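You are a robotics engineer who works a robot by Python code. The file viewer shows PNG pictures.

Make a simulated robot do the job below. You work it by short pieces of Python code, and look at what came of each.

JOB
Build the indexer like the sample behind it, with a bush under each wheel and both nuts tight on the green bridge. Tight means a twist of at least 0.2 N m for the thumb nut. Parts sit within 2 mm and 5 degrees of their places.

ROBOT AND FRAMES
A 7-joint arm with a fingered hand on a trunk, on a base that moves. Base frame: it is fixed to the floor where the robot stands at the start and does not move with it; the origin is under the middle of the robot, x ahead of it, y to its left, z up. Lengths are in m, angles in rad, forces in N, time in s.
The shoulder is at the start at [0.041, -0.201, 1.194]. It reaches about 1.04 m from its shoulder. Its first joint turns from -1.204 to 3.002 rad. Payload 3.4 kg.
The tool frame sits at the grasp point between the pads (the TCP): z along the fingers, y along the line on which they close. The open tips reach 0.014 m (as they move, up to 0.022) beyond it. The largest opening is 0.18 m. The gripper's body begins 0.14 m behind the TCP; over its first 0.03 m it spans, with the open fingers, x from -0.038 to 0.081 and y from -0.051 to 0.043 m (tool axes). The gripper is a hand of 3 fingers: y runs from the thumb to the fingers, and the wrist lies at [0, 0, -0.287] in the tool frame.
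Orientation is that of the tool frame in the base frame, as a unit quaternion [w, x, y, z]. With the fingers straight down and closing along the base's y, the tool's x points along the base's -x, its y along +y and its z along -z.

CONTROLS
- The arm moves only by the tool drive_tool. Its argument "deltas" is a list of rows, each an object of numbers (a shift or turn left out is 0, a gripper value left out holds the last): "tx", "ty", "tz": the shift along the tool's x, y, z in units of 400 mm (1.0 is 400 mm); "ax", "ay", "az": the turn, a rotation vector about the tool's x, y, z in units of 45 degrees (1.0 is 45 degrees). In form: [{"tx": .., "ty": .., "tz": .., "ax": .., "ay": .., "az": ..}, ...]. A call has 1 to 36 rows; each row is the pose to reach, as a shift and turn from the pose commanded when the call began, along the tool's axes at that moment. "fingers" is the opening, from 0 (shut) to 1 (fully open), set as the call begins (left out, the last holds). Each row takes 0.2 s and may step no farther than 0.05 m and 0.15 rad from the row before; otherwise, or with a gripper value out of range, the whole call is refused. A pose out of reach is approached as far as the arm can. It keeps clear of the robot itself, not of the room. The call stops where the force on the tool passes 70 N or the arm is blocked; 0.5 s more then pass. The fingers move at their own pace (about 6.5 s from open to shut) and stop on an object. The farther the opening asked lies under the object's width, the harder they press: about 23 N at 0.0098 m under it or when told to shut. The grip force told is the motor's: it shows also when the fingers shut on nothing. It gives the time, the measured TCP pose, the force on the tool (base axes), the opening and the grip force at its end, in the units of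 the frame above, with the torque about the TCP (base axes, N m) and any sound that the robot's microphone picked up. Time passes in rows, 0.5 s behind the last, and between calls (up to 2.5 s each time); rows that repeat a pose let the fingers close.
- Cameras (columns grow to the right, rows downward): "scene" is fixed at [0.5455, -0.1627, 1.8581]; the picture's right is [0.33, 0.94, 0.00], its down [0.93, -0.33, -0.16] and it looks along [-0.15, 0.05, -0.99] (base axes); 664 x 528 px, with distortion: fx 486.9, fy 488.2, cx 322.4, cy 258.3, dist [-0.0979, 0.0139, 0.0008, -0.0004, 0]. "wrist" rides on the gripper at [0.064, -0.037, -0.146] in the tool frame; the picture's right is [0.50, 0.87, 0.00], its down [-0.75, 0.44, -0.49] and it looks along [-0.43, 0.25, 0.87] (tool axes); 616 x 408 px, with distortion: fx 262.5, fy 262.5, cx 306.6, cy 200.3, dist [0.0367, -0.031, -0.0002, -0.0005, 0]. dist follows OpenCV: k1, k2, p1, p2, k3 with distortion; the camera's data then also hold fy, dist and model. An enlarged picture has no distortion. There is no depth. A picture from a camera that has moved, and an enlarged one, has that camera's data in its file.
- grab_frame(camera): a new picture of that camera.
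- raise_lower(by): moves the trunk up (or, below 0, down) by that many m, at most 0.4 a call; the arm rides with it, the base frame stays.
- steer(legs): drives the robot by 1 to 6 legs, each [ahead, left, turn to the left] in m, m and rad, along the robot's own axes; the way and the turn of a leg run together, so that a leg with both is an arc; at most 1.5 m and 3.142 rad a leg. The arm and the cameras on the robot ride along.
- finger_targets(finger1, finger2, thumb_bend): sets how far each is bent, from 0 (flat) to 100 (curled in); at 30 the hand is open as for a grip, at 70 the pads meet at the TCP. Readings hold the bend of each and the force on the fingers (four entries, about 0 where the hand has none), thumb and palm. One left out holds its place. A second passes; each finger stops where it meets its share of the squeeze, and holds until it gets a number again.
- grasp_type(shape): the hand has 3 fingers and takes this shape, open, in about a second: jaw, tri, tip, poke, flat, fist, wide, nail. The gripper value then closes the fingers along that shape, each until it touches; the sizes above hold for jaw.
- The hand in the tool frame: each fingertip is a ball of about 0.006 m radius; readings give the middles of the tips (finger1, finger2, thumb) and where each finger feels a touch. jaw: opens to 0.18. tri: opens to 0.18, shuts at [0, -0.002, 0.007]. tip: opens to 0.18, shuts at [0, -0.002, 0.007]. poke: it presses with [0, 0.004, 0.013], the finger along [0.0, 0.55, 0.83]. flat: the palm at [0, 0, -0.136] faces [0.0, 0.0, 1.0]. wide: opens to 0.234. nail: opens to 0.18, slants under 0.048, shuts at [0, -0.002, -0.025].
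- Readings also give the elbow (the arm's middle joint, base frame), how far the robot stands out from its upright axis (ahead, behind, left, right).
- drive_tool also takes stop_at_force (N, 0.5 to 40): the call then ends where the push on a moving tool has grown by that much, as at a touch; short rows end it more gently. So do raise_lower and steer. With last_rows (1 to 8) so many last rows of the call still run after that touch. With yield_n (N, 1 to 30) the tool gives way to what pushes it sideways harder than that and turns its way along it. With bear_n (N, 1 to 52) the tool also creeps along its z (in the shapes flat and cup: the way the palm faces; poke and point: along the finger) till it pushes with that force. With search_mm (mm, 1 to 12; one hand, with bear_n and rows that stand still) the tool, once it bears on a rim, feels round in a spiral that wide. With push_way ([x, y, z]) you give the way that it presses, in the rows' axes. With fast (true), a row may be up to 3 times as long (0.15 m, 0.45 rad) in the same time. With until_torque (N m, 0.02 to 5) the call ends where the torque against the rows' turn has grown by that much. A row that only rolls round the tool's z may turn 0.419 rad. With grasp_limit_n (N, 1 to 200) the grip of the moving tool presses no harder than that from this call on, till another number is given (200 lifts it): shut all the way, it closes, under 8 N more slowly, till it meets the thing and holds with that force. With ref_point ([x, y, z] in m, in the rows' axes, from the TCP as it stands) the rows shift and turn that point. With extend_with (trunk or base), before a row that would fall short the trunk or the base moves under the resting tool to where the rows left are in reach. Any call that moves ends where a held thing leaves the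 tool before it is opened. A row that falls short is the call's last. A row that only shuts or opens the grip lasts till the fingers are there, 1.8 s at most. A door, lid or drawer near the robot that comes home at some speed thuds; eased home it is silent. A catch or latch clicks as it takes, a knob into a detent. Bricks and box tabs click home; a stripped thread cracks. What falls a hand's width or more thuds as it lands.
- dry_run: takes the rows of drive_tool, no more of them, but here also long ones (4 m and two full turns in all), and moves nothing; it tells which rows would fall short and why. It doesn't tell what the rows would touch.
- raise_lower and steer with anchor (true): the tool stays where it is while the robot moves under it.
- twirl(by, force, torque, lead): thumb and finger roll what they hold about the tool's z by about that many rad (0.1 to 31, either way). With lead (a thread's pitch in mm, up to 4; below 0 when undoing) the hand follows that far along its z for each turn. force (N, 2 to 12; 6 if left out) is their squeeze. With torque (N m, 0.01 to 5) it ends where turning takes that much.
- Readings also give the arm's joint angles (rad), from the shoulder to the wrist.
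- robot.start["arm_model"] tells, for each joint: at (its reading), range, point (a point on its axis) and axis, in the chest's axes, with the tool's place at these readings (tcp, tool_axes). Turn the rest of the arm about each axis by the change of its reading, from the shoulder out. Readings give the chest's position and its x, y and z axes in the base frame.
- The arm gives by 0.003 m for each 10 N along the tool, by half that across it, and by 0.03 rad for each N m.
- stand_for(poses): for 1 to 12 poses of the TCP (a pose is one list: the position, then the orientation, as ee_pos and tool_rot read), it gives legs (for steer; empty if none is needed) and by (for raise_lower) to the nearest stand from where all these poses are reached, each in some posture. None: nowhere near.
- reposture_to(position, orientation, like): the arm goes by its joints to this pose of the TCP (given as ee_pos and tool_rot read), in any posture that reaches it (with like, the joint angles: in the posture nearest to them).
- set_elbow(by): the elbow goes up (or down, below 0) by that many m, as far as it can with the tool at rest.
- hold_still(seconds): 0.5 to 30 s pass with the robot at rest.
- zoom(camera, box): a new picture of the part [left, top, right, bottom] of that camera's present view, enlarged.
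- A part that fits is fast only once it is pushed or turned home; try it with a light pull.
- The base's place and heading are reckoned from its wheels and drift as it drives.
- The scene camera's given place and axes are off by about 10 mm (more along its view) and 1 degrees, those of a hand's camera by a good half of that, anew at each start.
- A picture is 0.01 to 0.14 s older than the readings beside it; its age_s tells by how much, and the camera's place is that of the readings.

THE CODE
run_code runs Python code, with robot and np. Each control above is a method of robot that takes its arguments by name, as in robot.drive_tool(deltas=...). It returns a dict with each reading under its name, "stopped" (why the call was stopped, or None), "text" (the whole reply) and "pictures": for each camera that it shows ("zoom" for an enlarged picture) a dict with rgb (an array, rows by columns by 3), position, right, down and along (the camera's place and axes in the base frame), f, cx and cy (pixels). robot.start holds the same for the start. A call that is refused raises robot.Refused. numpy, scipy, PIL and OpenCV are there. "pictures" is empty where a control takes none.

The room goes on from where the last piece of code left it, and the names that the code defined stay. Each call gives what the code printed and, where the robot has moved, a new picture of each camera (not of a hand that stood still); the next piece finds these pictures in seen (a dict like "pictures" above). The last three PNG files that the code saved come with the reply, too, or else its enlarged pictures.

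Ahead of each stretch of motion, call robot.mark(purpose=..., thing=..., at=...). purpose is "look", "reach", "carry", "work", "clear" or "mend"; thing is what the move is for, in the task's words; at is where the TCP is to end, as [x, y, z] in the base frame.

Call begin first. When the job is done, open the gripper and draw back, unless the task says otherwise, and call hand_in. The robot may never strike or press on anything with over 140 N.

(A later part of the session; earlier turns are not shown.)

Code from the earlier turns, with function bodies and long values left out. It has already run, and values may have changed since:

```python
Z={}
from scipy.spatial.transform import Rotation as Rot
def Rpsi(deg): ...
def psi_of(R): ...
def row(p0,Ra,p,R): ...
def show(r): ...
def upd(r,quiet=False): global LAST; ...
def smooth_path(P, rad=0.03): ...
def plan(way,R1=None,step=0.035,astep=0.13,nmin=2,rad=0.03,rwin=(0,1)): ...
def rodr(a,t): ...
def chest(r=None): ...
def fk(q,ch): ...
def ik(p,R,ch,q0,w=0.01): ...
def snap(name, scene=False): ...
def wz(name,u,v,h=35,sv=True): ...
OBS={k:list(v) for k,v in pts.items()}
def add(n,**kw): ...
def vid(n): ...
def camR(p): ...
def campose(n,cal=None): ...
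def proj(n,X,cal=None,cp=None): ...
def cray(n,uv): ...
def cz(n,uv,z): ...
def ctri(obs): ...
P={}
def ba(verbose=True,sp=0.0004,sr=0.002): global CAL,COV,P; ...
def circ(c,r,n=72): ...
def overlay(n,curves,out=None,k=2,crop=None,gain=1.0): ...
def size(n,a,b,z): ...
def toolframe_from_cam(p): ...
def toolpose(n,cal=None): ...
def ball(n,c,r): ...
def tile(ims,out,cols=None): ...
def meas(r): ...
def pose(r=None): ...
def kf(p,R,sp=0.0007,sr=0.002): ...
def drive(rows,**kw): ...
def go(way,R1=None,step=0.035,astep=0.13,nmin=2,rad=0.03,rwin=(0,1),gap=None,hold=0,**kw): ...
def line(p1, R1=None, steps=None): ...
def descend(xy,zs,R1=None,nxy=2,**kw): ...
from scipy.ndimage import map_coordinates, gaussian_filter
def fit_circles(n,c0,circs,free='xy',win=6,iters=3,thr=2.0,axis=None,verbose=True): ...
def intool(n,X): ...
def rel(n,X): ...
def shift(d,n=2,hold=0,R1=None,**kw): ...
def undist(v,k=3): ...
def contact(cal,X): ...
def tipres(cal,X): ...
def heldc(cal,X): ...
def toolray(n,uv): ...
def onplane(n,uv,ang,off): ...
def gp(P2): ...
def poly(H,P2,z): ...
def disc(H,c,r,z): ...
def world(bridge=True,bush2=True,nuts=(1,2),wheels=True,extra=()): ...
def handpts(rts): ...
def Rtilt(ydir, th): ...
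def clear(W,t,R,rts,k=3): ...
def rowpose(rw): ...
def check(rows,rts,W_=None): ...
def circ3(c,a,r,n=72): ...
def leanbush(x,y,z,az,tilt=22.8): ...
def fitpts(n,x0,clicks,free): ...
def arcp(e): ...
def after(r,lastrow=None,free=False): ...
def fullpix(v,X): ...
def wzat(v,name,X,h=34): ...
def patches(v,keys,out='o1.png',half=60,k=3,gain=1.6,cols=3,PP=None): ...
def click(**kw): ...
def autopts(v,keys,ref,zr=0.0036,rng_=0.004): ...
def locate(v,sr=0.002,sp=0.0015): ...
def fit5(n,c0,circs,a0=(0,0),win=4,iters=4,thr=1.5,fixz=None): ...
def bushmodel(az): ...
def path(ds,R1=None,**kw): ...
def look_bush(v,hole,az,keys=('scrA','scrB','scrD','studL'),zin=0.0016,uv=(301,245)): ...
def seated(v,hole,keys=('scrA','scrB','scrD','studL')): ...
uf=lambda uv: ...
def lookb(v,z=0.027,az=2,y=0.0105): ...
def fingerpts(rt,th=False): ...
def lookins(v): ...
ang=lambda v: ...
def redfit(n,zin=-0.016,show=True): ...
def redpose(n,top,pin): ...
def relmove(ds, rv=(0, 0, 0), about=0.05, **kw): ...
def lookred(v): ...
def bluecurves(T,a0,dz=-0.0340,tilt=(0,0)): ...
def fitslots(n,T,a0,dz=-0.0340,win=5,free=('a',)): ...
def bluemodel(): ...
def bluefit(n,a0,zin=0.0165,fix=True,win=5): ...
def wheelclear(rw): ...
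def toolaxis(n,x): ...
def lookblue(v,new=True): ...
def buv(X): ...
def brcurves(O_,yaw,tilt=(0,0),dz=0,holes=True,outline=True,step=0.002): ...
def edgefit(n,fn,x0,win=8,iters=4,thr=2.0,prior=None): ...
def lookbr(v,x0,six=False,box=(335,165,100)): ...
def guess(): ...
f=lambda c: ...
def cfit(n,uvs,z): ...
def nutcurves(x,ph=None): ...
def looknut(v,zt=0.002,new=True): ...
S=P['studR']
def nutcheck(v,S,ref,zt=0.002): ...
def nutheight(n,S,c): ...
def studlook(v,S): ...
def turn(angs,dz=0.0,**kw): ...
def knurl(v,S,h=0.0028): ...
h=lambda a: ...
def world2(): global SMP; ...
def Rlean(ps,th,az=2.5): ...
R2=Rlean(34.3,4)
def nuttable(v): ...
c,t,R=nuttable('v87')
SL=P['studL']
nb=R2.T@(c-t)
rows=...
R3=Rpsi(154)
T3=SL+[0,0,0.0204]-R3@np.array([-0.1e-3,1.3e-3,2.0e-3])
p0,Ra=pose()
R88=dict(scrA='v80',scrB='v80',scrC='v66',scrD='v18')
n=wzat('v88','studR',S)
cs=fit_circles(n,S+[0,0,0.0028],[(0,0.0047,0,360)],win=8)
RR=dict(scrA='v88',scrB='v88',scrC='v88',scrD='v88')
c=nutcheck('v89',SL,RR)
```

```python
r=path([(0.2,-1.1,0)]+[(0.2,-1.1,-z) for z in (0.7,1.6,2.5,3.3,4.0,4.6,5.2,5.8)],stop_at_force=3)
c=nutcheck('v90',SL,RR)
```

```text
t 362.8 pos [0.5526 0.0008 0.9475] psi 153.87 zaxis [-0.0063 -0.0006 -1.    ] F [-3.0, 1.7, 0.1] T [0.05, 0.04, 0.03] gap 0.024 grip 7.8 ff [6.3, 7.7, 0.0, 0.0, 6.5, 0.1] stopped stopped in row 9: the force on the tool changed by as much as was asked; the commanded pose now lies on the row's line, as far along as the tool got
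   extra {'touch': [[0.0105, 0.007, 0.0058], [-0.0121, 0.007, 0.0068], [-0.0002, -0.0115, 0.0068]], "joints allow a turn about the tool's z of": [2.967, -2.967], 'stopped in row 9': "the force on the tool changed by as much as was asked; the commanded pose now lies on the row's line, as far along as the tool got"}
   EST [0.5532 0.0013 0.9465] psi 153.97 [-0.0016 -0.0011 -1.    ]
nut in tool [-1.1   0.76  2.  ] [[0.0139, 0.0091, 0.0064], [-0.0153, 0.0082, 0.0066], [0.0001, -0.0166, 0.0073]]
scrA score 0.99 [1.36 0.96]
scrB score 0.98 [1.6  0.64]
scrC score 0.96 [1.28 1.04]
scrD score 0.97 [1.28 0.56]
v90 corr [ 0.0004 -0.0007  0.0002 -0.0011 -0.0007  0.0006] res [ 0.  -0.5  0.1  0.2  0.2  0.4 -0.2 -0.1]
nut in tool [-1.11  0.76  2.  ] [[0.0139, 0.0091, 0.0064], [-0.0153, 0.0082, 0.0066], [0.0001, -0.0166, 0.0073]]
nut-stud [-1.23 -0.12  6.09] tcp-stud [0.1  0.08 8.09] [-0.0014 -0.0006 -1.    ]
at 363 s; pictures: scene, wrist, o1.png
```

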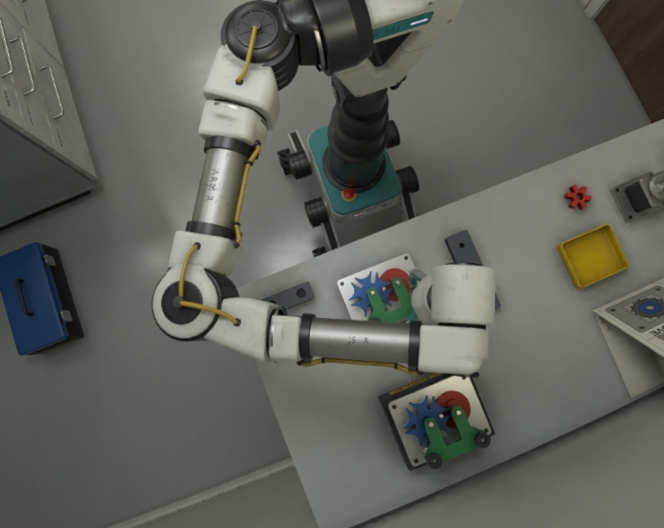

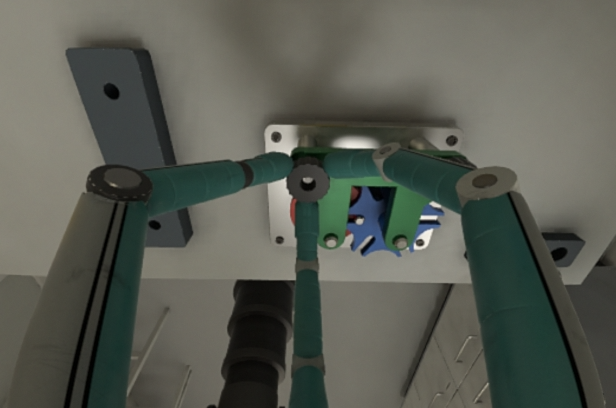

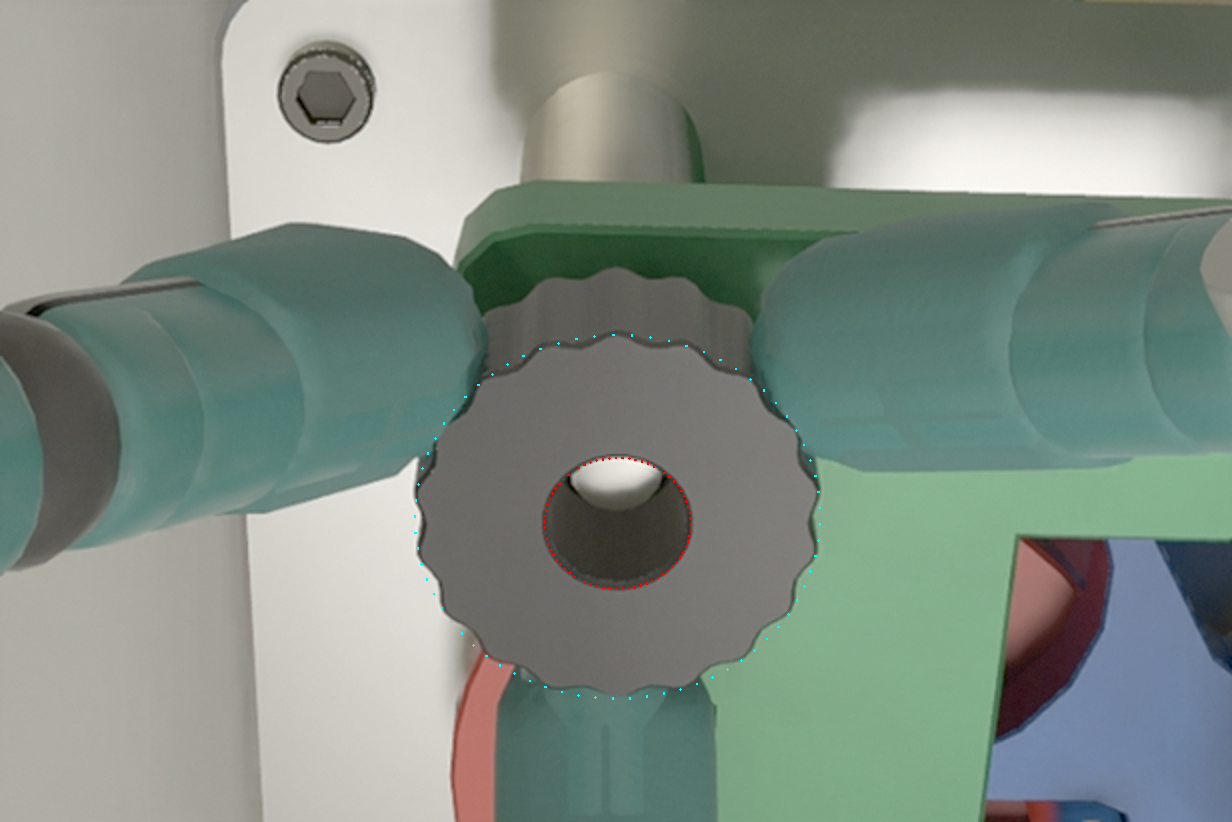

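```python
def roll(a,d=(0,0,0),lead=0.0,pre=0,amax=0.40,**kw):
    # smooth roll about the tool's z by a rad; d: shift in mm (base axes) made in the 'pre' rows before it
    p0,Ra=pose(); dt=Ra.T@np.array(d,float)/400
    for n in range(2,36):
        t=np.arange(1,n+1)/n; q=0.15; u=np.where(t<q,t*t/(2*q),np.where(t>1-q,(1-q)-(1-t)**2/(2*q),t-q/2))/(1-q)
        if np.max(np.diff(np.r_[0,u]))*abs(a)<=amax: break
    rows=[dict(tx=float(dt[0]),ty=float(dt[1]),tz=float(dt[2]+lead*a*s/(2*np.pi)/400),az=float(a*s/(np.pi/4))) for s in np.r_[np.zeros(pre),u]]
    if 'gap' in kw: kw['fingers']=float(kw.pop('gap')/0.18)
    return drive(rows,**kw)
def depth(v):
    # height of the nut's top over the stud's top, and the stud's axis in the tool frame
    n=v+'_n'; c=looknut(v,new=n not in Z); o,_=campose(n); az=np.degrees(np.arctan2(*(c-o)[1::-1])); g=np.log(np.asarray(Z[n]['rgb']).astype(float).mean(2)+3); t=np.radians(az+np.linspace(-45,45,19)); e=np.c_[np.cos(t),np.sin(t),0*t]
    hs=np.arange(0.0015,0.0095,0.00005); sm=lambda X:map_coordinates(g,proj(n,X).T[::-1],order=1).mean()
    sc=[sm(c-[0,0,h]+0.00282*e)-sm(c-[0,0,h]+0.00312*e) for h in hs]; h=hs[int(np.argmax(sc))]; print('depth %.2f mm (contrast %.2f)'%(h*1000,max(sc))); return h
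for v in ('v77','v78','v79','v81','v83','v90'): depth(v)
robot.mark(purpose='work',thing='second thumb nut, screw it tight',at=[float(SL[0]),float(SL[1]),0.943])
r=roll(2.4,d=(-0.5,0.3,0),lead=1.25,until_torque=0.12); depth('v91')
if not r['stopped']:
    r=roll(-4.6,d=(0,0,1.5),pre=3,gap=0.033); depth('v92')
```

```text
nut in tool [-1.05  0.43  2.  ] [[0.0139, 0.0091, 0.0064], [-0.0153, 0.0082, 0.0066], [0.0001, -0.0166, 0.0073]]
depth 8.05 mm (contrast 1.08)
nut in tool [-1.5   0.19  2.  ] [[0.0139, 0.0091, 0.0064], [-0.0153, 0.0082, 0.0066], [0.0001, -0.0166, 0.0073]]
depth 6.65 mm (contrast 1.32)
nut in tool [-0.46  0.66  2.  ] [[0.0139, 0.0091, 0.0064], [-0.0153, 0.0082, 0.0066], [0.0001, -0.0166, 0.0073]]
depth 3.00 mm (contrast 1.94)
nut in tool [-1.82 -0.69  2.01] [[0.0139, 0.0091, 0.0064], [-0.0153, 0.0082, 0.0066], [0.0001, -0.0166, 0.0073]]
depth 2.75 mm (contrast 1.51)
nut in tool [-0.88  1.34  2.01] [[0.0139, 0.0091, 0.0064], [-0.0153, 0.0082, 0.0066], [0.0001, -0.0166, 0.0073]]
depth 2.70 mm (contrast 1.89)
nut in tool [-1.11  0.76  2.  ] [[0.0139, 0.0091, 0.0064], [-0.0153, 0.0082, 0.0066], [0.0001, -0.0166, 0.0073]]
depth 8.10 mm (contrast 0.54)
t 364.9 pos [0.5527 0.0007 0.9471] psi 16.55 zaxis [ 0.0006 -0.004  -1.    ] F [-1.7, -1.3, -0.7] T [0.01, -0.04, 0.03] gap 0.0241 grip 8.2 ff [6.6, 5.8, 0.0, 0.0, 7.2, 0.0] stopped None
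   extra {'touch': [[0.0124, 0.0055, 0.0068], [-0.0106, 0.0065, 0.006], [0.0013, -0.0132, 0.0067]], "joints allow a turn about the tool's z of": [0.524, -5.411]}
   EST [0.5529 0.0011 0.9463] psi 16.48 [-0.0011 -0.0017 -1.    ]
nut in tool [0.88 0.   2.  ] [[0.015, 0.0092, 0.0067], [-0.0141, 0.008, 0.006], [0.0001, -0.0166, 0.0073]]
depth 6.40 mm (contrast 0.64)
t 368.8 pos [0.5548 0.0017 0.9493] psi -79.86 zaxis [ 0.0044 -0.001  -1.    ] F [0.5, -0.1, -0.3] T [0.01, 0.0, -0.02] gap 0.0338 grip 0.1 ff [0.0, 0.0, 0.0, 0.0, 0.1, 0.0] stopped None
   extra {"joints allow a turn about the tool's z of": [5.061, -0.698]}
   EST [0.5537 0.0013 0.9483] psi -79.94 [-0.0003 -0.0014 -1.    ]
nut in tool [ 0.53 -2.78  1.99] [[0.02, 0.0102, 0.0072], [-0.0198, 0.0126, 0.0067], [-0.0001, -0.0231, 0.0066]]
depth 7.00 mm (contrast 0.39)
at 369 s; pictures: scene, wrist, o1.png
```

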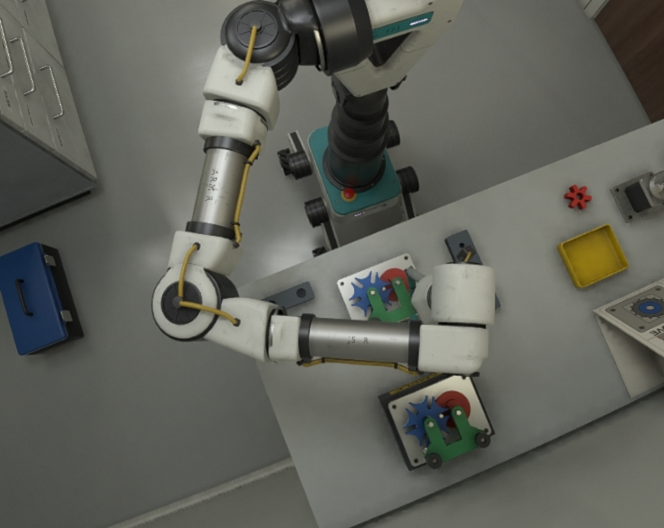

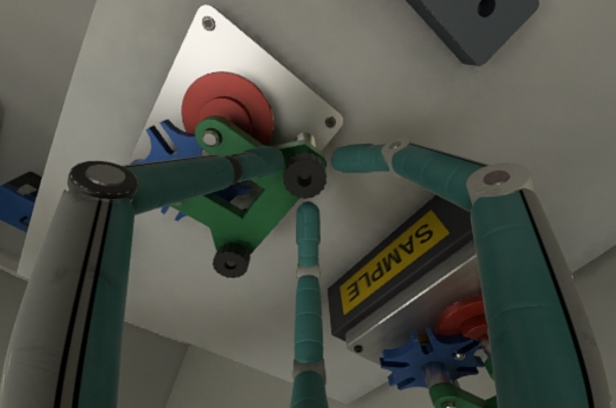

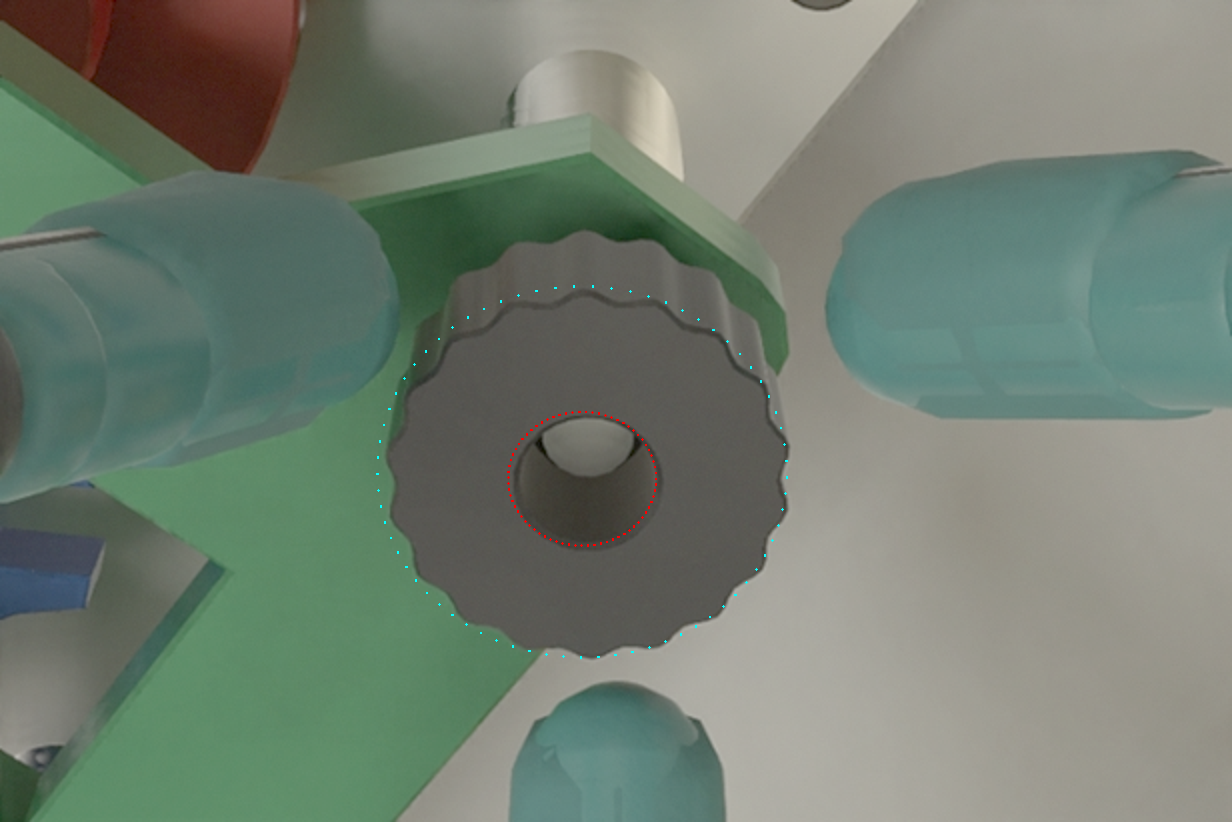

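```python
d=(-1.3,-0.4,-0.3); k=93
for i in range(4):
    r=path([d]*3,gap=0.018); d=(0,0,0)
    if np.linalg.norm(r['wrist_force'])>6: break
    r=roll(4.6,lead=1.25,until_torque=0.12); h_=depth('v%d'%k); k+=1
    if r['stopped'] or np.linalg.norm(r['wrist_force'])>6: break
    r=roll(-4.6,pre=2,gap=0.033); h_=depth('v%d'%k); k+=1
    if r['stopped']: break
print(k)
```

```text
t 369.7 pos [0.553  0.0013 0.9494] psi -79.93 zaxis [ 0.0044 -0.001  -1.    ] F [-0.9, 1.2, 0.2] T [0.0, -0.03, 0.0] gap 0.0247 grip 7.7 ff [5.3, 5.3, 0.0, 0.0, 5.5, 0.0] stopped None
   extra {'mean force': [-0.67, 0.35, 0.23], 'touch': [[0.0116, 0.006, 0.0071], [-0.0115, 0.0068, 0.007], [-0.0016, -0.013, 0.0056]], "joints allow a turn about the tool's z of": [5.061, -0.698]}
   EST [0.5526 0.0011 0.9482] psi -79.94 [ 0.0003 -0.0013 -1.    ]
t 373.1 pos [0.5525 0.0021 0.9472] psi 16.44 zaxis [-0.002  -0.0003 -1.    ] F [-0.1, 0.9, 1.3] T [-0.01, 0.0, 0.01] gap 0.0246 grip 8.2 ff [5.9, 7.5, 0.1, 0.0, 6.5, 0.0] stopped None
   extra {'touch': [[0.0108, 0.0071, 0.006], [-0.0106, 0.006, 0.007], [-0.0008, -0.0127, 0.0071]], "joints allow a turn about the tool's z of": [0.524, -5.411]}
   EST [0.5526 0.0014 0.9473] psi 16.49 [-0.0002 -0.0011 -1.    ]
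nut in tool [ 0.62 -1.29  2.  ] [[0.0143, 0.009, 0.0055], [-0.0147, 0.0078, 0.0067], [0.0002, -0.0172, 0.0072]]
depth 5.50 mm (contrast 0.98)
t 377.5 pos [0.553  0.002  0.9476] psi -79.77 zaxis [ 0.0028  0.0003 -1.    ] F [0.6, 0.5, 0.5] T [0.01, 0.02, 0.0] gap 0.035 grip 0.1 ff [0.0, 0.0, 0.0, 0.0, 0.0, 0.0] stopped None
   extra {"joints allow a turn about the tool's z of": [5.061, -0.698]}
   EST [0.5527 0.0015 0.9474] psi -79.93 [ 0.0002 -0.001  -1.    ]
nut in tool [ 0.57 -1.26  2.  ] [[0.0196, 0.0126, 0.0063], [-0.02, 0.0111, 0.0066], [0.0003, -0.0227, 0.0067]]
depth 5.35 mm (contrast 0.75)
t 379.0 pos [0.5528 0.002  0.9474] psi -79.93 zaxis [ 0.0044 -0.001  -1.    ] F [0.4, -0.9, 1.4] T [-0.04, -0.01, 0.01] gap 0.0248 grip 5.7 ff [3.8, 5.2, 0.0, 0.0, 3.4, 0.0] stopped None
   extra {'mean force': [0.53, -0.42, 0.21], 'touch': [[0.0116, 0.0064, 0.0072], [-0.0107, 0.008, 0.0063], [-0.0003, -0.0138, 0.006]], "joints allow a turn about the tool's z of": [5.061, -0.698]}
   EST [0.5527 0.0016 0.9474] psi -79.93 [ 0.0005 -0.001  -1.    ]
t 382.4 pos [0.5531 0.0024 0.9468] psi 16.44 zaxis [ 0.0017  0.0023 -1.    ] F [-0.9, -0.9, 0.6] T [0.02, 0.01, 0.01] gap 0.0256 grip 5.5 ff [5.0, 5.2, 0.1, 0.0, 3.4, 0.1] stopped None
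   extra {'touch': [[0.0128, 0.0074, 0.0067], [-0.0096, 0.0066, 0.0079], [-0.0001, -0.013, 0.006]], "joints allow a turn about the tool's z of": [0.524, -5.411]}
   EST [0.5529 0.0017 0.9464] psi 16.50 [ 0.0007 -0.0008 -1.    ]
nut in tool [ 1.18 -1.05  2.  ] [[0.0157, 0.0093, 0.0067], [-0.0149, 0.0095, 0.0074], [-0.0001, -0.0175, 0.0054]]
depth 4.50 mm (contrast 1.38)
t 387.0 pos [0.552  0.0012 0.9469] psi -79.77 zaxis [ 0.  0. -1.] F [0.0, -0.5, 0.4] T [0.02, -0.01, 0.0] gap 0.0335 grip 0.0 ff [0.1, 0.0, 0.0, 0.0, 0.0, 0.0] stopped None
   extra {"joints allow a turn about the tool's z of": [5.061, -0.698]}
   EST [0.5526 0.0015 0.9464] psi -79.93 [ 0.0006 -0.0008 -1.    ]
nut in tool [ 1.23 -0.34  2.  ] [[0.0197, 0.0121, 0.0074], [-0.0188, 0.0118, 0.0075], [-0.0003, -0.0225, 0.007]]
depth 4.65 mm (contrast 0.69)
t 388.5 pos [0.5519 0.0012 0.9465] psi -79.86 zaxis [ 0.0002 -0.0028 -1.    ] F [1.6, -0.4, 0.4] T [-0.01, 0.02, 0.01] gap 0.0244 grip 5.1 ff [4.6, 4.7, 0.1, 0.0, 4.8, 0.0] stopped None
   extra {'mean force': [-0.03, -0.33, -0.17], 'touch': [[0.0123, 0.006, 0.007], [-0.0107, 0.0069, 0.0069], [0.0012, -0.0127, 0.0065]], "joints allow a turn about the tool's z of": [5.061, -0.698]}
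   EST [0.5525 0.0014 0.9462] psi -79.92 [ 0.0006 -0.001  -1.    ]
t 391.9 pos [0.5526 0.0019 0.9454] psi 16.44 zaxis [-0.002  -0.0003 -1.    ] F [1.9, 0.0, 0.2] T [0.01, -0.01, 0.01] gap 0.0254 grip 5.2 ff [4.1, 4.4, 0.1, 0.0, 5.3, 0.0] stopped None
   extra {'touch': [[0.0111, 0.0067, 0.0061], [-0.0125, 0.0052, 0.0062], [0.0, -0.0127, 0.0072]], "joints allow a turn about the tool's z of": [0.524, -5.411]}
   EST [0.5527 0.0013 0.945 ] psi 16.51 [ 0.0005 -0.0009 -1.    ]
nut in tool [ 0.44 -0.62  2.  ] [[0.0147, 0.0084, 0.0057], [-0.0152, 0.0072, 0.0059], [0.0002, -0.0167, 0.0073]]
depth 3.50 mm (contrast 1.59)
t 396.3 pos [0.5526 0.0023 0.9464] psi -79.77 zaxis [-0.0015  0.0013 -1.    ] F [-0.2, -0.3, 0.0] T [-0.01, 0.03, -0.02] gap 0.0337 grip 0.0 ff [0.0, 0.0, 0.1, 0.1, 0.0, 0.0] stopped None
   extra {"joints allow a turn about the tool's z of": [5.061, -0.698]}
   EST [0.5528 0.0015 0.9452] psi -79.92 [ 0.0003 -0.0006 -1.    ]
nut in tool [ 0.51 -1.27  2.  ] [[0.0186, 0.011, 0.0074], [-0.0197, 0.0109, 0.0072], [0.0001, -0.0213, 0.0067]]
depth 3.80 mm (contrast 0.68)
t 397.8 pos [0.5525 0.0022 0.9463] psi -79.86 zaxis [-0.0015  0.0013 -1.    ] F [0.0, -0.3, 0.6] T [0.0, 0.03, -0.02] gap 0.0235 grip 5.6 ff [3.8, 4.6, 0.0, 0.0, 4.6, 0.0] stopped None
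   extra {'mean force': [-0.7, -0.13, -0.13], 'touch': [[0.0109, 0.0059, 0.0075], [-0.0108, 0.0058, 0.007], [-0.0005, -0.0124, 0.0065]], "joints allow a turn about the tool's z of": [5.061, -0.698]}
   EST [0.5528 0.0015 0.9452] psi -79.92 [ 0.0002 -0.0004 -1.    ]
t 401.2 pos [0.5513 0.0012 0.9439] psi 16.55 zaxis [ 0.0023 -0.0017 -1.    ] F [0.0, -1.2, 0.7] T [-0.02, -0.01, 0.02] gap 0.0247 grip 5.5 ff [3.5, 4.5, 0.0, 0.1, 4.7, 0.1] stopped None
   extra {'touch': [[0.0105, 0.0066, 0.006], [-0.0113, 0.006, 0.0065], [-0.001, -0.0134, 0.0072]], "joints allow a turn about the tool's z of": [0.524, -5.411]}
   EST [0.5525 0.0014 0.9443] psi 16.52 [ 0.0003 -0.0004 -1.    ]
nut in tool [ 0.45 -1.19  2.  ] [[0.015, 0.0086, 0.0057], [-0.015, 0.0086, 0.0069], [0.0009, -0.0178, 0.007]]
depth 2.75 mm (contrast 1.58)
t 405.8 pos [0.5529 0.0017 0.9441] psi -80.02 zaxis [ 0.0018 -0.0041 -1.    ] F [0.2, 0.3, 0.6] T [-0.01, -0.02, -0.02] gap 0.0341 grip 0.1 ff [0.1, 0.1, 0.0, 0.0, 0.0, 0.0] stopped None
   extra {"joints allow a turn about the tool's z of": [5.061, -0.698]}
   EST [0.5524 0.0014 0.9441] psi -79.94 [ 0.0004 -0.0007 -1.    ]
nut in tool [ 0.86 -1.06  2.  ] [[0.0196, 0.0115, 0.0069], [-0.0199, 0.0119, 0.007], [0.0003, -0.022, 0.0065]]
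depth 3.05 mm (contrast 0.70)
101
at 406 s; pictures: scene, wrist, o1.png
```

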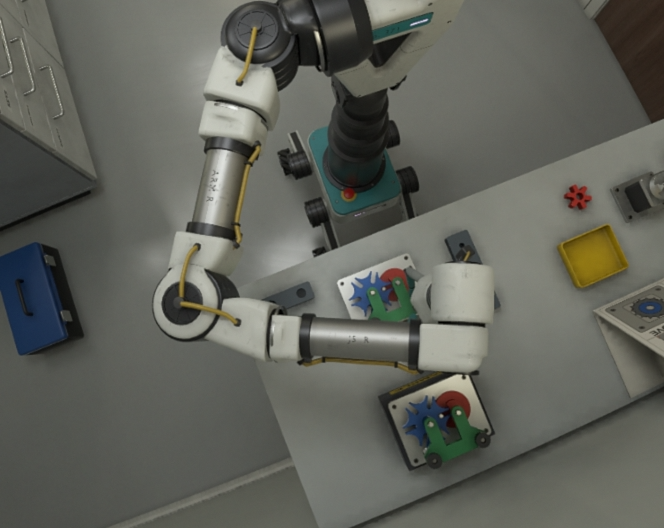

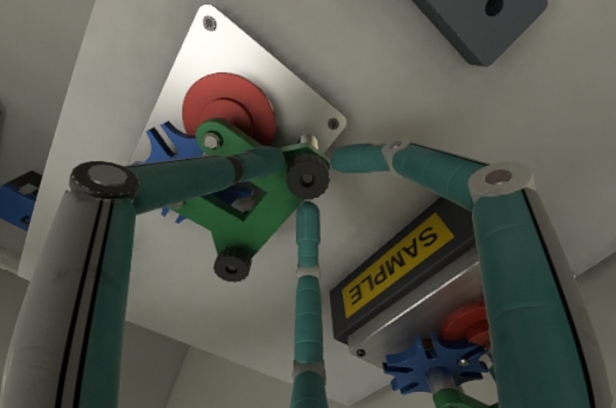

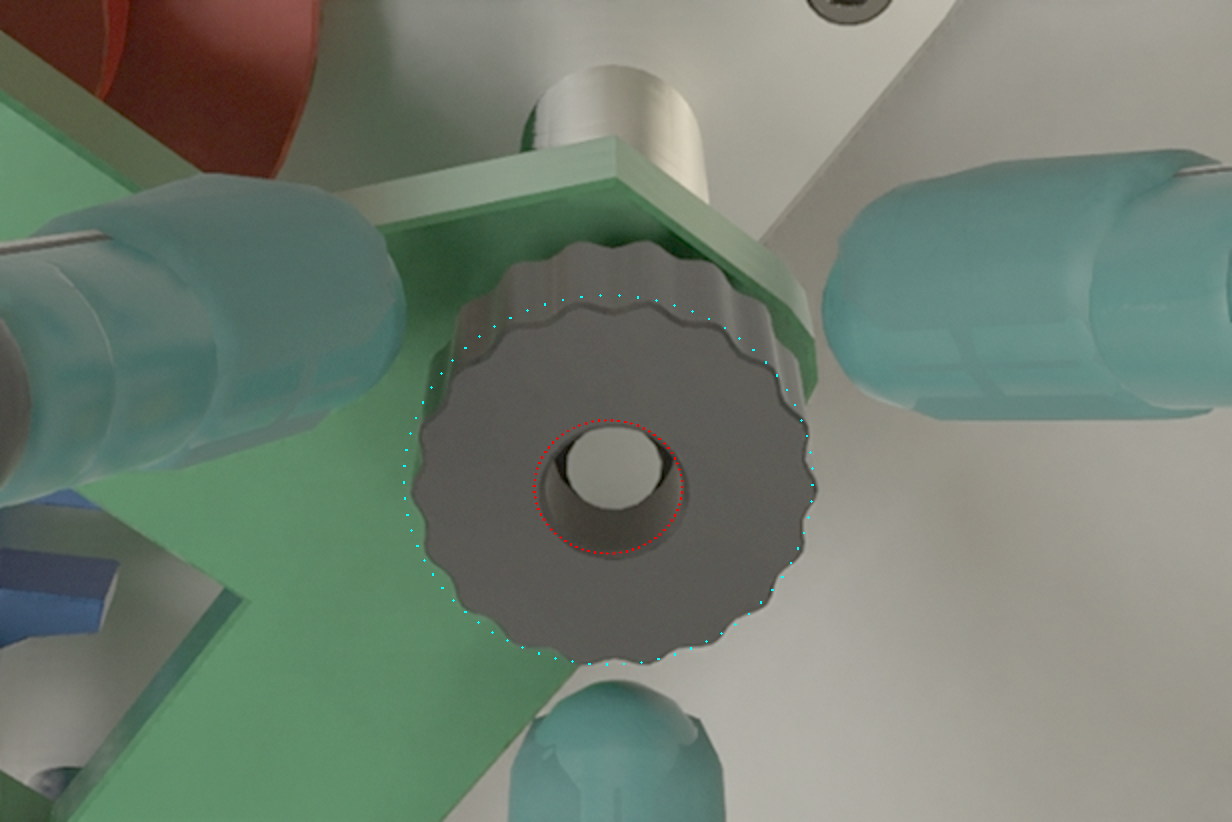

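```python
r=path([(-0.2,-0.4,-0.3)]*3,gap=0.017)
r=roll(4.6,lead=1.25,amax=0.33,until_torque=0.1); h_=depth('v101')
def nutfit(v,show_=True):
    # fit the whole top face (toothed rim and bore) and the stud's top
    n=v+'_n'; c=looknut(v,new=False); t=np.linspace(0,2*np.pi,180,endpoint=False)
    def fn(x):
        rr=x[4]+0.00035*np.cos(18*(t-x[2])); X=np.c_[x[0]+rr*np.cos(t),x[1]+rr*np.sin(t),c[2]+0*t]; T=np.gradient(X,axis=0); T/=np.linalg.norm(T,axis=1)[:,None]
        s=t[::4]; Y=np.c_[x[0]+0.00297*np.cos(s),x[1]+0.00297*np.sin(s),c[2]-x[3]+0*s]
        return np.vstack([X,Y]),np.vstack([T,np.c_[-np.sin(s),np.cos(s),0*s]])
    ph=np.radians(knurl(v,c,0)[0]); x=edgefit(n,fn,[c[0],c[1],ph,0.003,0.0125],win=5,thr=1.0)
    print(v,'phase %.1f depth %.2f'%(np.degrees(x[2]),x[3]*1000),'in tool',(intool(n,np.r_[x[:2],c[2]])*1000).round(2))
    if show_: overlay(n,[fn(x)[0]],'o1.png',gain=1.8)
    return x
for v in ('v79','v81','v84','v100','v101'): nutfit(v)
```

```text
t 407.3 pos [0.5524 0.0014 0.9436] psi -80.02 zaxis [ 0.0018 -0.0041 -1.    ] F [-1.1, -0.3, -0.7] T [0.04, 0.0, 0.01] gap 0.0245 grip 8.3 ff [6.3, 7.1, 0.0, 0.1, 7.3, 0.1] stopped None
   extra {'mean force': [-0.85, -0.18, 0.37], 'touch': [[0.0121, 0.0068, 0.0062], [-0.0112, 0.0064, 0.0073], [0.0004, -0.0119, 0.0069]], "joints allow a turn about the tool's z of": [5.061, -0.698]}
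   EST [0.5521 0.0011 0.9436] psi -79.95 [ 0.0005 -0.001  -1.    ]
t 411.3 pos [0.5514 0.001  0.9435] psi 16.44 zaxis [-0.002  -0.0003 -1.    ] F [2.1, -1.9, 1.5] T [-0.02, -0.01, 0.03] gap 0.0246 grip 8.1 ff [6.8, 7.1, 0.1, 0.1, 6.8, 0.1] stopped None
   extra {'touch': [[0.0108, 0.0068, 0.0065], [-0.0112, 0.0082, 0.0071], [0.0005, -0.0119, 0.0064]], "joints allow a turn about the tool's z of": [0.524, -5.411]}
   EST [0.552  0.001  0.9427] psi 16.48 [ 0.0002 -0.0009 -1.    ]
nut in tool [0.21 0.36 2.  ] [[0.0152, 0.009, 0.0068], [-0.0141, 0.0096, 0.0078], [-0.0004, -0.0159, 0.0059]]
depth 2.90 mm (contrast 1.90)
nut in tool [-0.46  0.66  2.  ] [[0.0152, 0.009, 0.0068], [-0.0141, 0.0096, 0.0078], [-0.0004, -0.0159, 0.0059]]
v79_n fit [ 0.5575 -0.0886  0.0366  0.0028  0.0127] n 174 / 225 med 0.27
v79 phase 2.1 depth 2.80 in tool [-0.34  0.63  2.  ]
nut in tool [-1.82 -0.69  2.01] [[0.0152, 0.009, 0.0068], [-0.0141, 0.0096, 0.0078], [-0.0004, -0.0159, 0.0059]]
v81_n fit [ 0.5562 -0.0891 -0.0316  0.0029  0.0124] n 194 / 225 med 0.44
v81 phase -1.8 depth 2.95 in tool [-1.84 -0.65  2.01]
nut in tool [ 7.52 -3.39  1.97] [[0.0152, 0.009, 0.0068], [-0.0141, 0.0096, 0.0078], [-0.0004, -0.0159, 0.0059]]
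v84_n fit [ 0.5533 -0.0978  0.0284  0.0003  0.0123] n 77 / 225 med 0.44
v84 phase 1.6 depth 0.32 in tool [ 8.03 -3.62  1.97]
nut in tool [ 0.86 -1.06  2.  ] [[0.0152, 0.009, 0.0068], [-0.0141, 0.0096, 0.0078], [-0.0004, -0.0159, 0.0059]]
v100_n fit [0.5508 0.0019 0.0002 0.0033 0.0127] n 210 / 225 med 0.24
v100 phase 0.0 depth 3.34 in tool [ 0.87 -0.7   2.  ]
nut in tool [0.21 0.36 2.  ] [[0.0152, 0.009, 0.0068], [-0.0141, 0.0096, 0.0078], [-0.0004, -0.0159, 0.0059]]
v101_n fit [ 0.5518  0.001  -0.0266  0.0024  0.0127] n 182 / 225 med 0.25
v101 phase -1.5 depth 2.35 in tool [0.49 0.26 2.  ]
at 411 s; pictures: scene, wrist, o1.png
```

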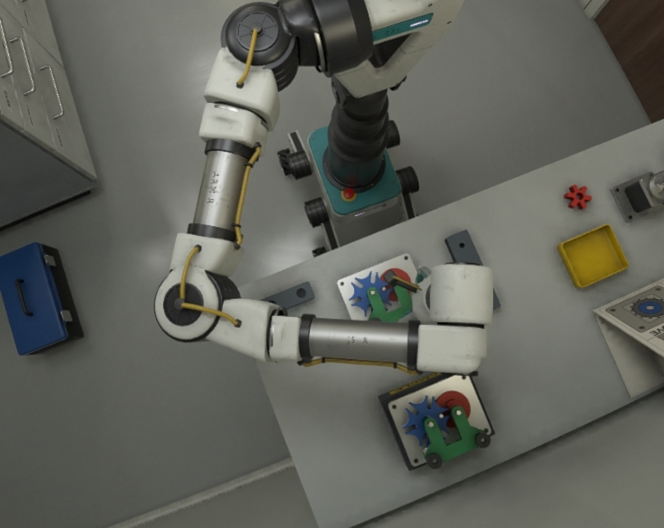

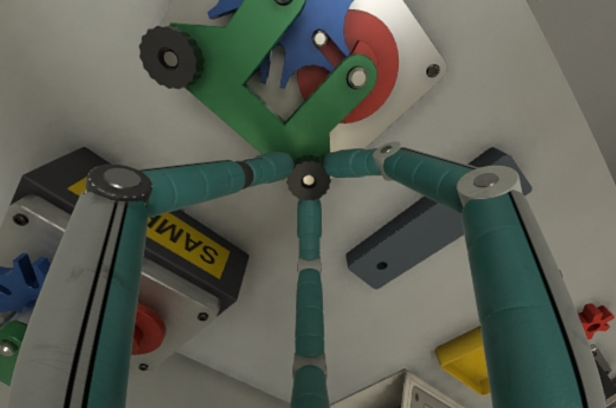

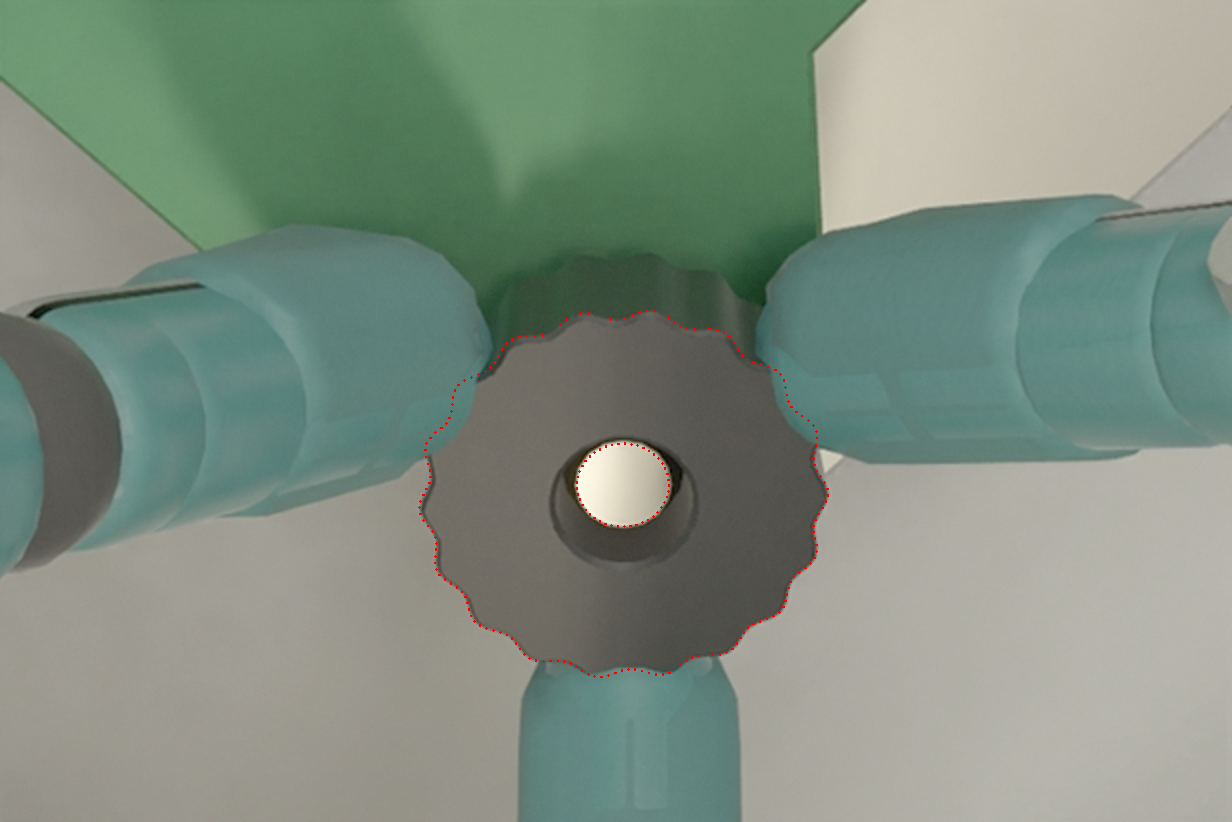

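```python
r=roll(-2.6,d=(0.3,-0.2,-0.2),pre=2,gap=0.033)
r=path([(0,0,0)]*4,gap=0.015,grasp_limit_n=12); looknut('v102'); x0=nutfit('v102')
r=turn(np.arange(1,27)*0.1,dz=1.25,until_torque=0.13); looknut('v103'); x1=nutfit('v103')
```

```text
t 414.7 pos [0.5514 0.0013 0.9438] psi 165.41 zaxis [-0.0022 -0.0017 -1.    ] F [0.0, 1.1, 0.4] T [0.04, 0.01, 0.01] gap 0.0337 grip 0.1 ff [0.0, 0.0, 0.0, 0.1, 0.0, 0.0] stopped None
   extra {"joints allow a turn about the tool's z of": [3.142, -2.793]}
   EST [0.5522 0.0009 0.9428] psi 165.45 [-0.    -0.001 -1.   ]
t 416.5 pos [0.5511 0.0015 0.9434] psi 165.41 zaxis [-0.0045 -0.0035 -1.    ] F [-1.2, 0.3, 0.5] T [0.01, -0.02, 0.03] gap 0.0233 grip 8.4 ff [7.3, 7.5, 0.0, 0.1, 7.9, 0.0] stopped None
   extra {'mean force': [-0.16, 0.19, 0.1], 'touch': [[0.0107, 0.0068, 0.0071], [-0.0103, 0.0062, 0.007], [0.0014, -0.0135, 0.007]], "joints allow a turn about the tool's z of": [3.142, -2.793]}
   EST [0.5521 0.0011 0.9428] psi 165.46 [-0.0004 -0.0012 -1.    ]
nut in tool [ 0.07 -0.23  2.  ] [[0.0132, 0.0094, 0.0066], [-0.014, 0.008, 0.0068], [0.0002, -0.0171, 0.0065]]
nut in tool [ 0.07 -0.23  2.  ] [[0.0132, 0.0094, 0.0066], [-0.014, 0.008, 0.0068], [0.0002, -0.0171, 0.0065]]
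v102_n fit [ 0.5526  0.0013 -0.0278  0.0029  0.0125] n 166 / 225 med 0.28
v102 phase -1.6 depth 2.88 in tool [ 0.11 -0.17  2.  ]
t 419.4 pos [0.5536 0.0022 0.9439] psi 115.32 zaxis [-0.0028 -0.0006 -1.    ] F [-1.1, -0.3, -0.2] T [0.0, 0.03, 0.13] gap 0.0236 grip 11.7 ff [11.2, 12.3, 0.0, 0.0, 10.3, 0.1] stopped stopped in row 10: the torque grew by the amount asked; the commanded pose is now the measured one
   extra {'touch': [[0.0098, 0.0055, 0.0065], [-0.0115, 0.0063, 0.0068], [0.0, -0.0132, 0.0061]], "joints allow a turn about the tool's z of": [2.269, -3.665], 'stopped in row 10': 'the torque grew by the amount asked; the commanded pose is now the measured one'}
   EST [0.5532 0.0021 0.9421] psi 115.29 [-0.0007 -0.0007 -1.    ]
nut in tool [-0.09  0.24  2.  ] [[0.014, 0.0082, 0.0064], [-0.0134, 0.0097, 0.0075], [0.0003, -0.0162, 0.006]]
nut in tool [-0.09  0.24  2.  ] [[0.014, 0.0082, 0.0064], [-0.0134, 0.0097, 0.0075], [0.0003, -0.0162, 0.006]]
v103_n fit [ 0.5526  0.002  -0.0561  0.0027  0.0126] n 162 / 225 med 0.27
v103 phase -3.2 depth 2.74 in tool [-0.1   0.17  2.  ]
at 419 s; pictures: scene, wrist, o1.png
```

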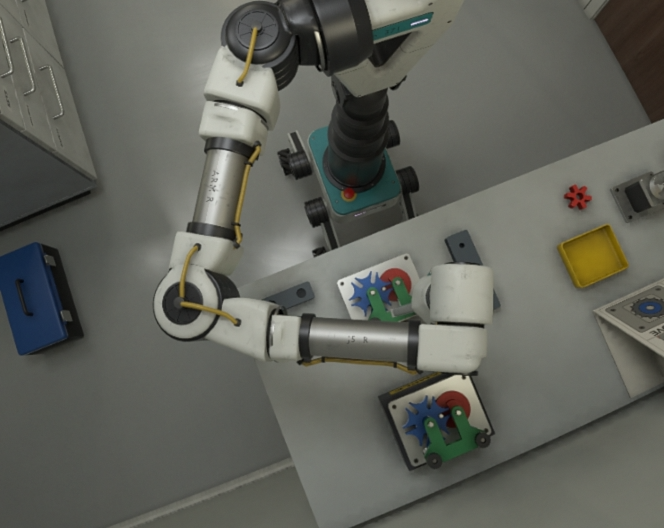

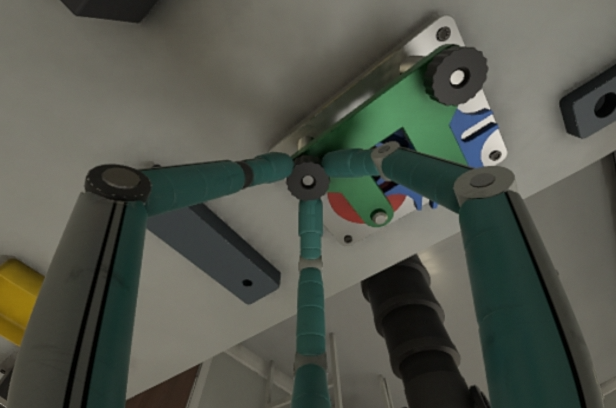

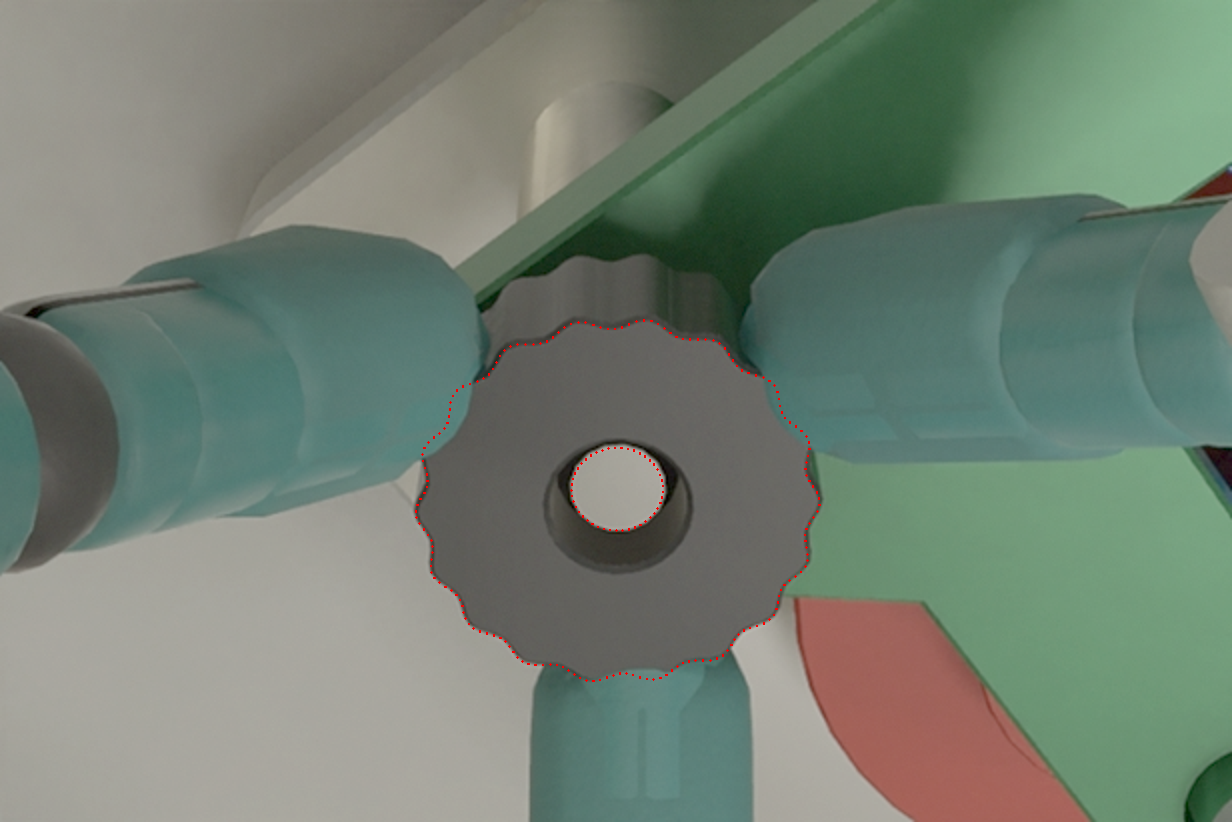

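```python
r=turn(np.arange(1,9)*0.03,until_torque=0.15); looknut('v104'); x2=nutfit('v104')
```

```text
t 422.8 pos [0.5536 0.0021 0.9439] psi 102.02 zaxis [ 0.0044 -0.001  -1.    ] F [-1.6, -0.4, 0.1] T [-0.06, 0.08, 0.22] gap 0.0232 grip 11.4 ff [11.4, 13.6, 0.0, 0.0, 10.1, 0.0] stopped None
   extra {'touch': [[0.0112, 0.0072, 0.0074], [-0.0106, 0.0074, 0.0067], [-0.0006, -0.012, 0.0057]], "joints allow a turn about the tool's z of": [2.094, -3.84]}
   EST [0.553  0.0017 0.9425] psi 101.80 [ 0.0019 -0.0007 -1.    ]
nut in tool [-0.11  0.29  2.  ] [[0.014, 0.0092, 0.0071], [-0.0137, 0.0085, 0.0064], [0.0003, -0.0162, 0.006]]
nut in tool [-0.11  0.29  2.  ] [[0.014, 0.0092, 0.0071], [-0.0137, 0.0085, 0.0064], [0.0003, -0.0162, 0.006]]
v104_n fit [0.5517 0.0008 0.0938 0.0027 0.0126] n 159 / 225 med 0.27
v104 phase 5.4 depth 2.73 in tool [-0.11  0.22  2.  ]
at 423 s; pictures: scene, wrist, o1.png
```

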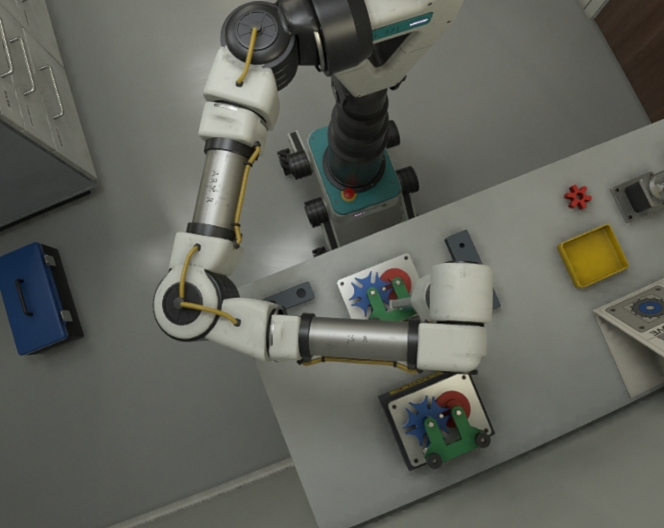

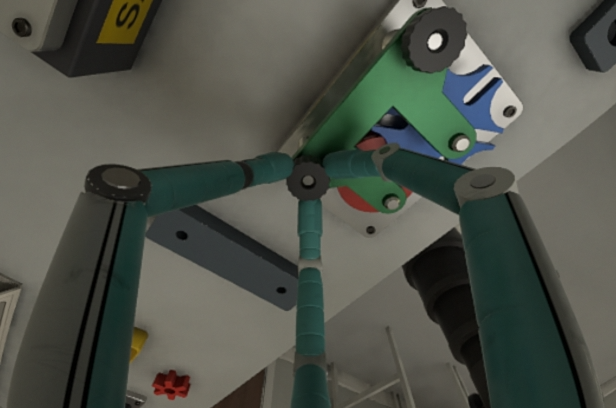

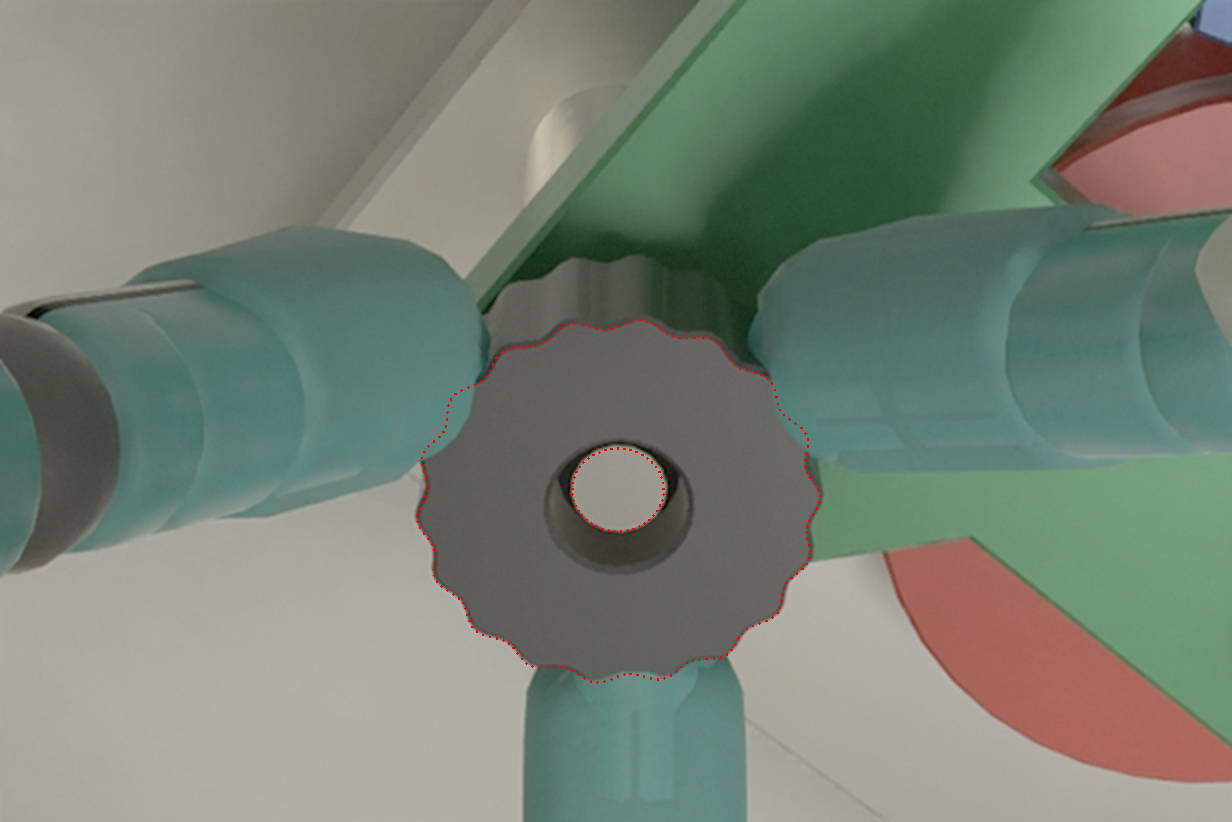

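```python
r=turn(np.arange(1,8)*0.03,until_torque=0.11); looknut('v105'); x3=nutfit('v105')
n=wzat('v105','nR',S); Z['v105R_n']=Z[n]; print(knurl('v105R',S))
```

```text
t 424.7 pos [0.5534 0.0014 0.944 ] psi 90.00 zaxis [ 0.0014  0.0042 -1.    ] F [3.0, 0.6, -0.3] T [-0.02, 0.0, 0.29] gap 0.0228 grip 12.2 ff [13.7, 11.8, 0.0, 0.0, 9.9, 0.1] stopped None
   extra {'touch': [[0.0114, 0.0072, 0.0065], [-0.0119, 0.005, 0.0069], [0.0004, -0.0122, 0.0049]], "joints allow a turn about the tool's z of": [1.745, -4.014]}
   EST [0.5534 0.0017 0.9428] psi 89.86 [ 0.0021  0.0008 -1.    ]
nut in tool [0.87 0.62 2.  ] [[0.0148, 0.0078, 0.007], [-0.0146, 0.0072, 0.007], [-0.0001, -0.0148, 0.0055]]
nut in tool [0.87 0.62 2.  ] [[0.0148, 0.0078, 0.007], [-0.0146, 0.0072, 0.007], [-0.0001, -0.0148, 0.0055]]
v105_n fit [0.5537 0.0016 0.0171 0.0026 0.0127] n 177 / 225 med 0.26
v105 phase 1.0 depth 2.60 in tool [0.5  0.72 2.  ]
(9.3, 0.08)
at 425 s; pictures: scene, wrist, o1.png
```

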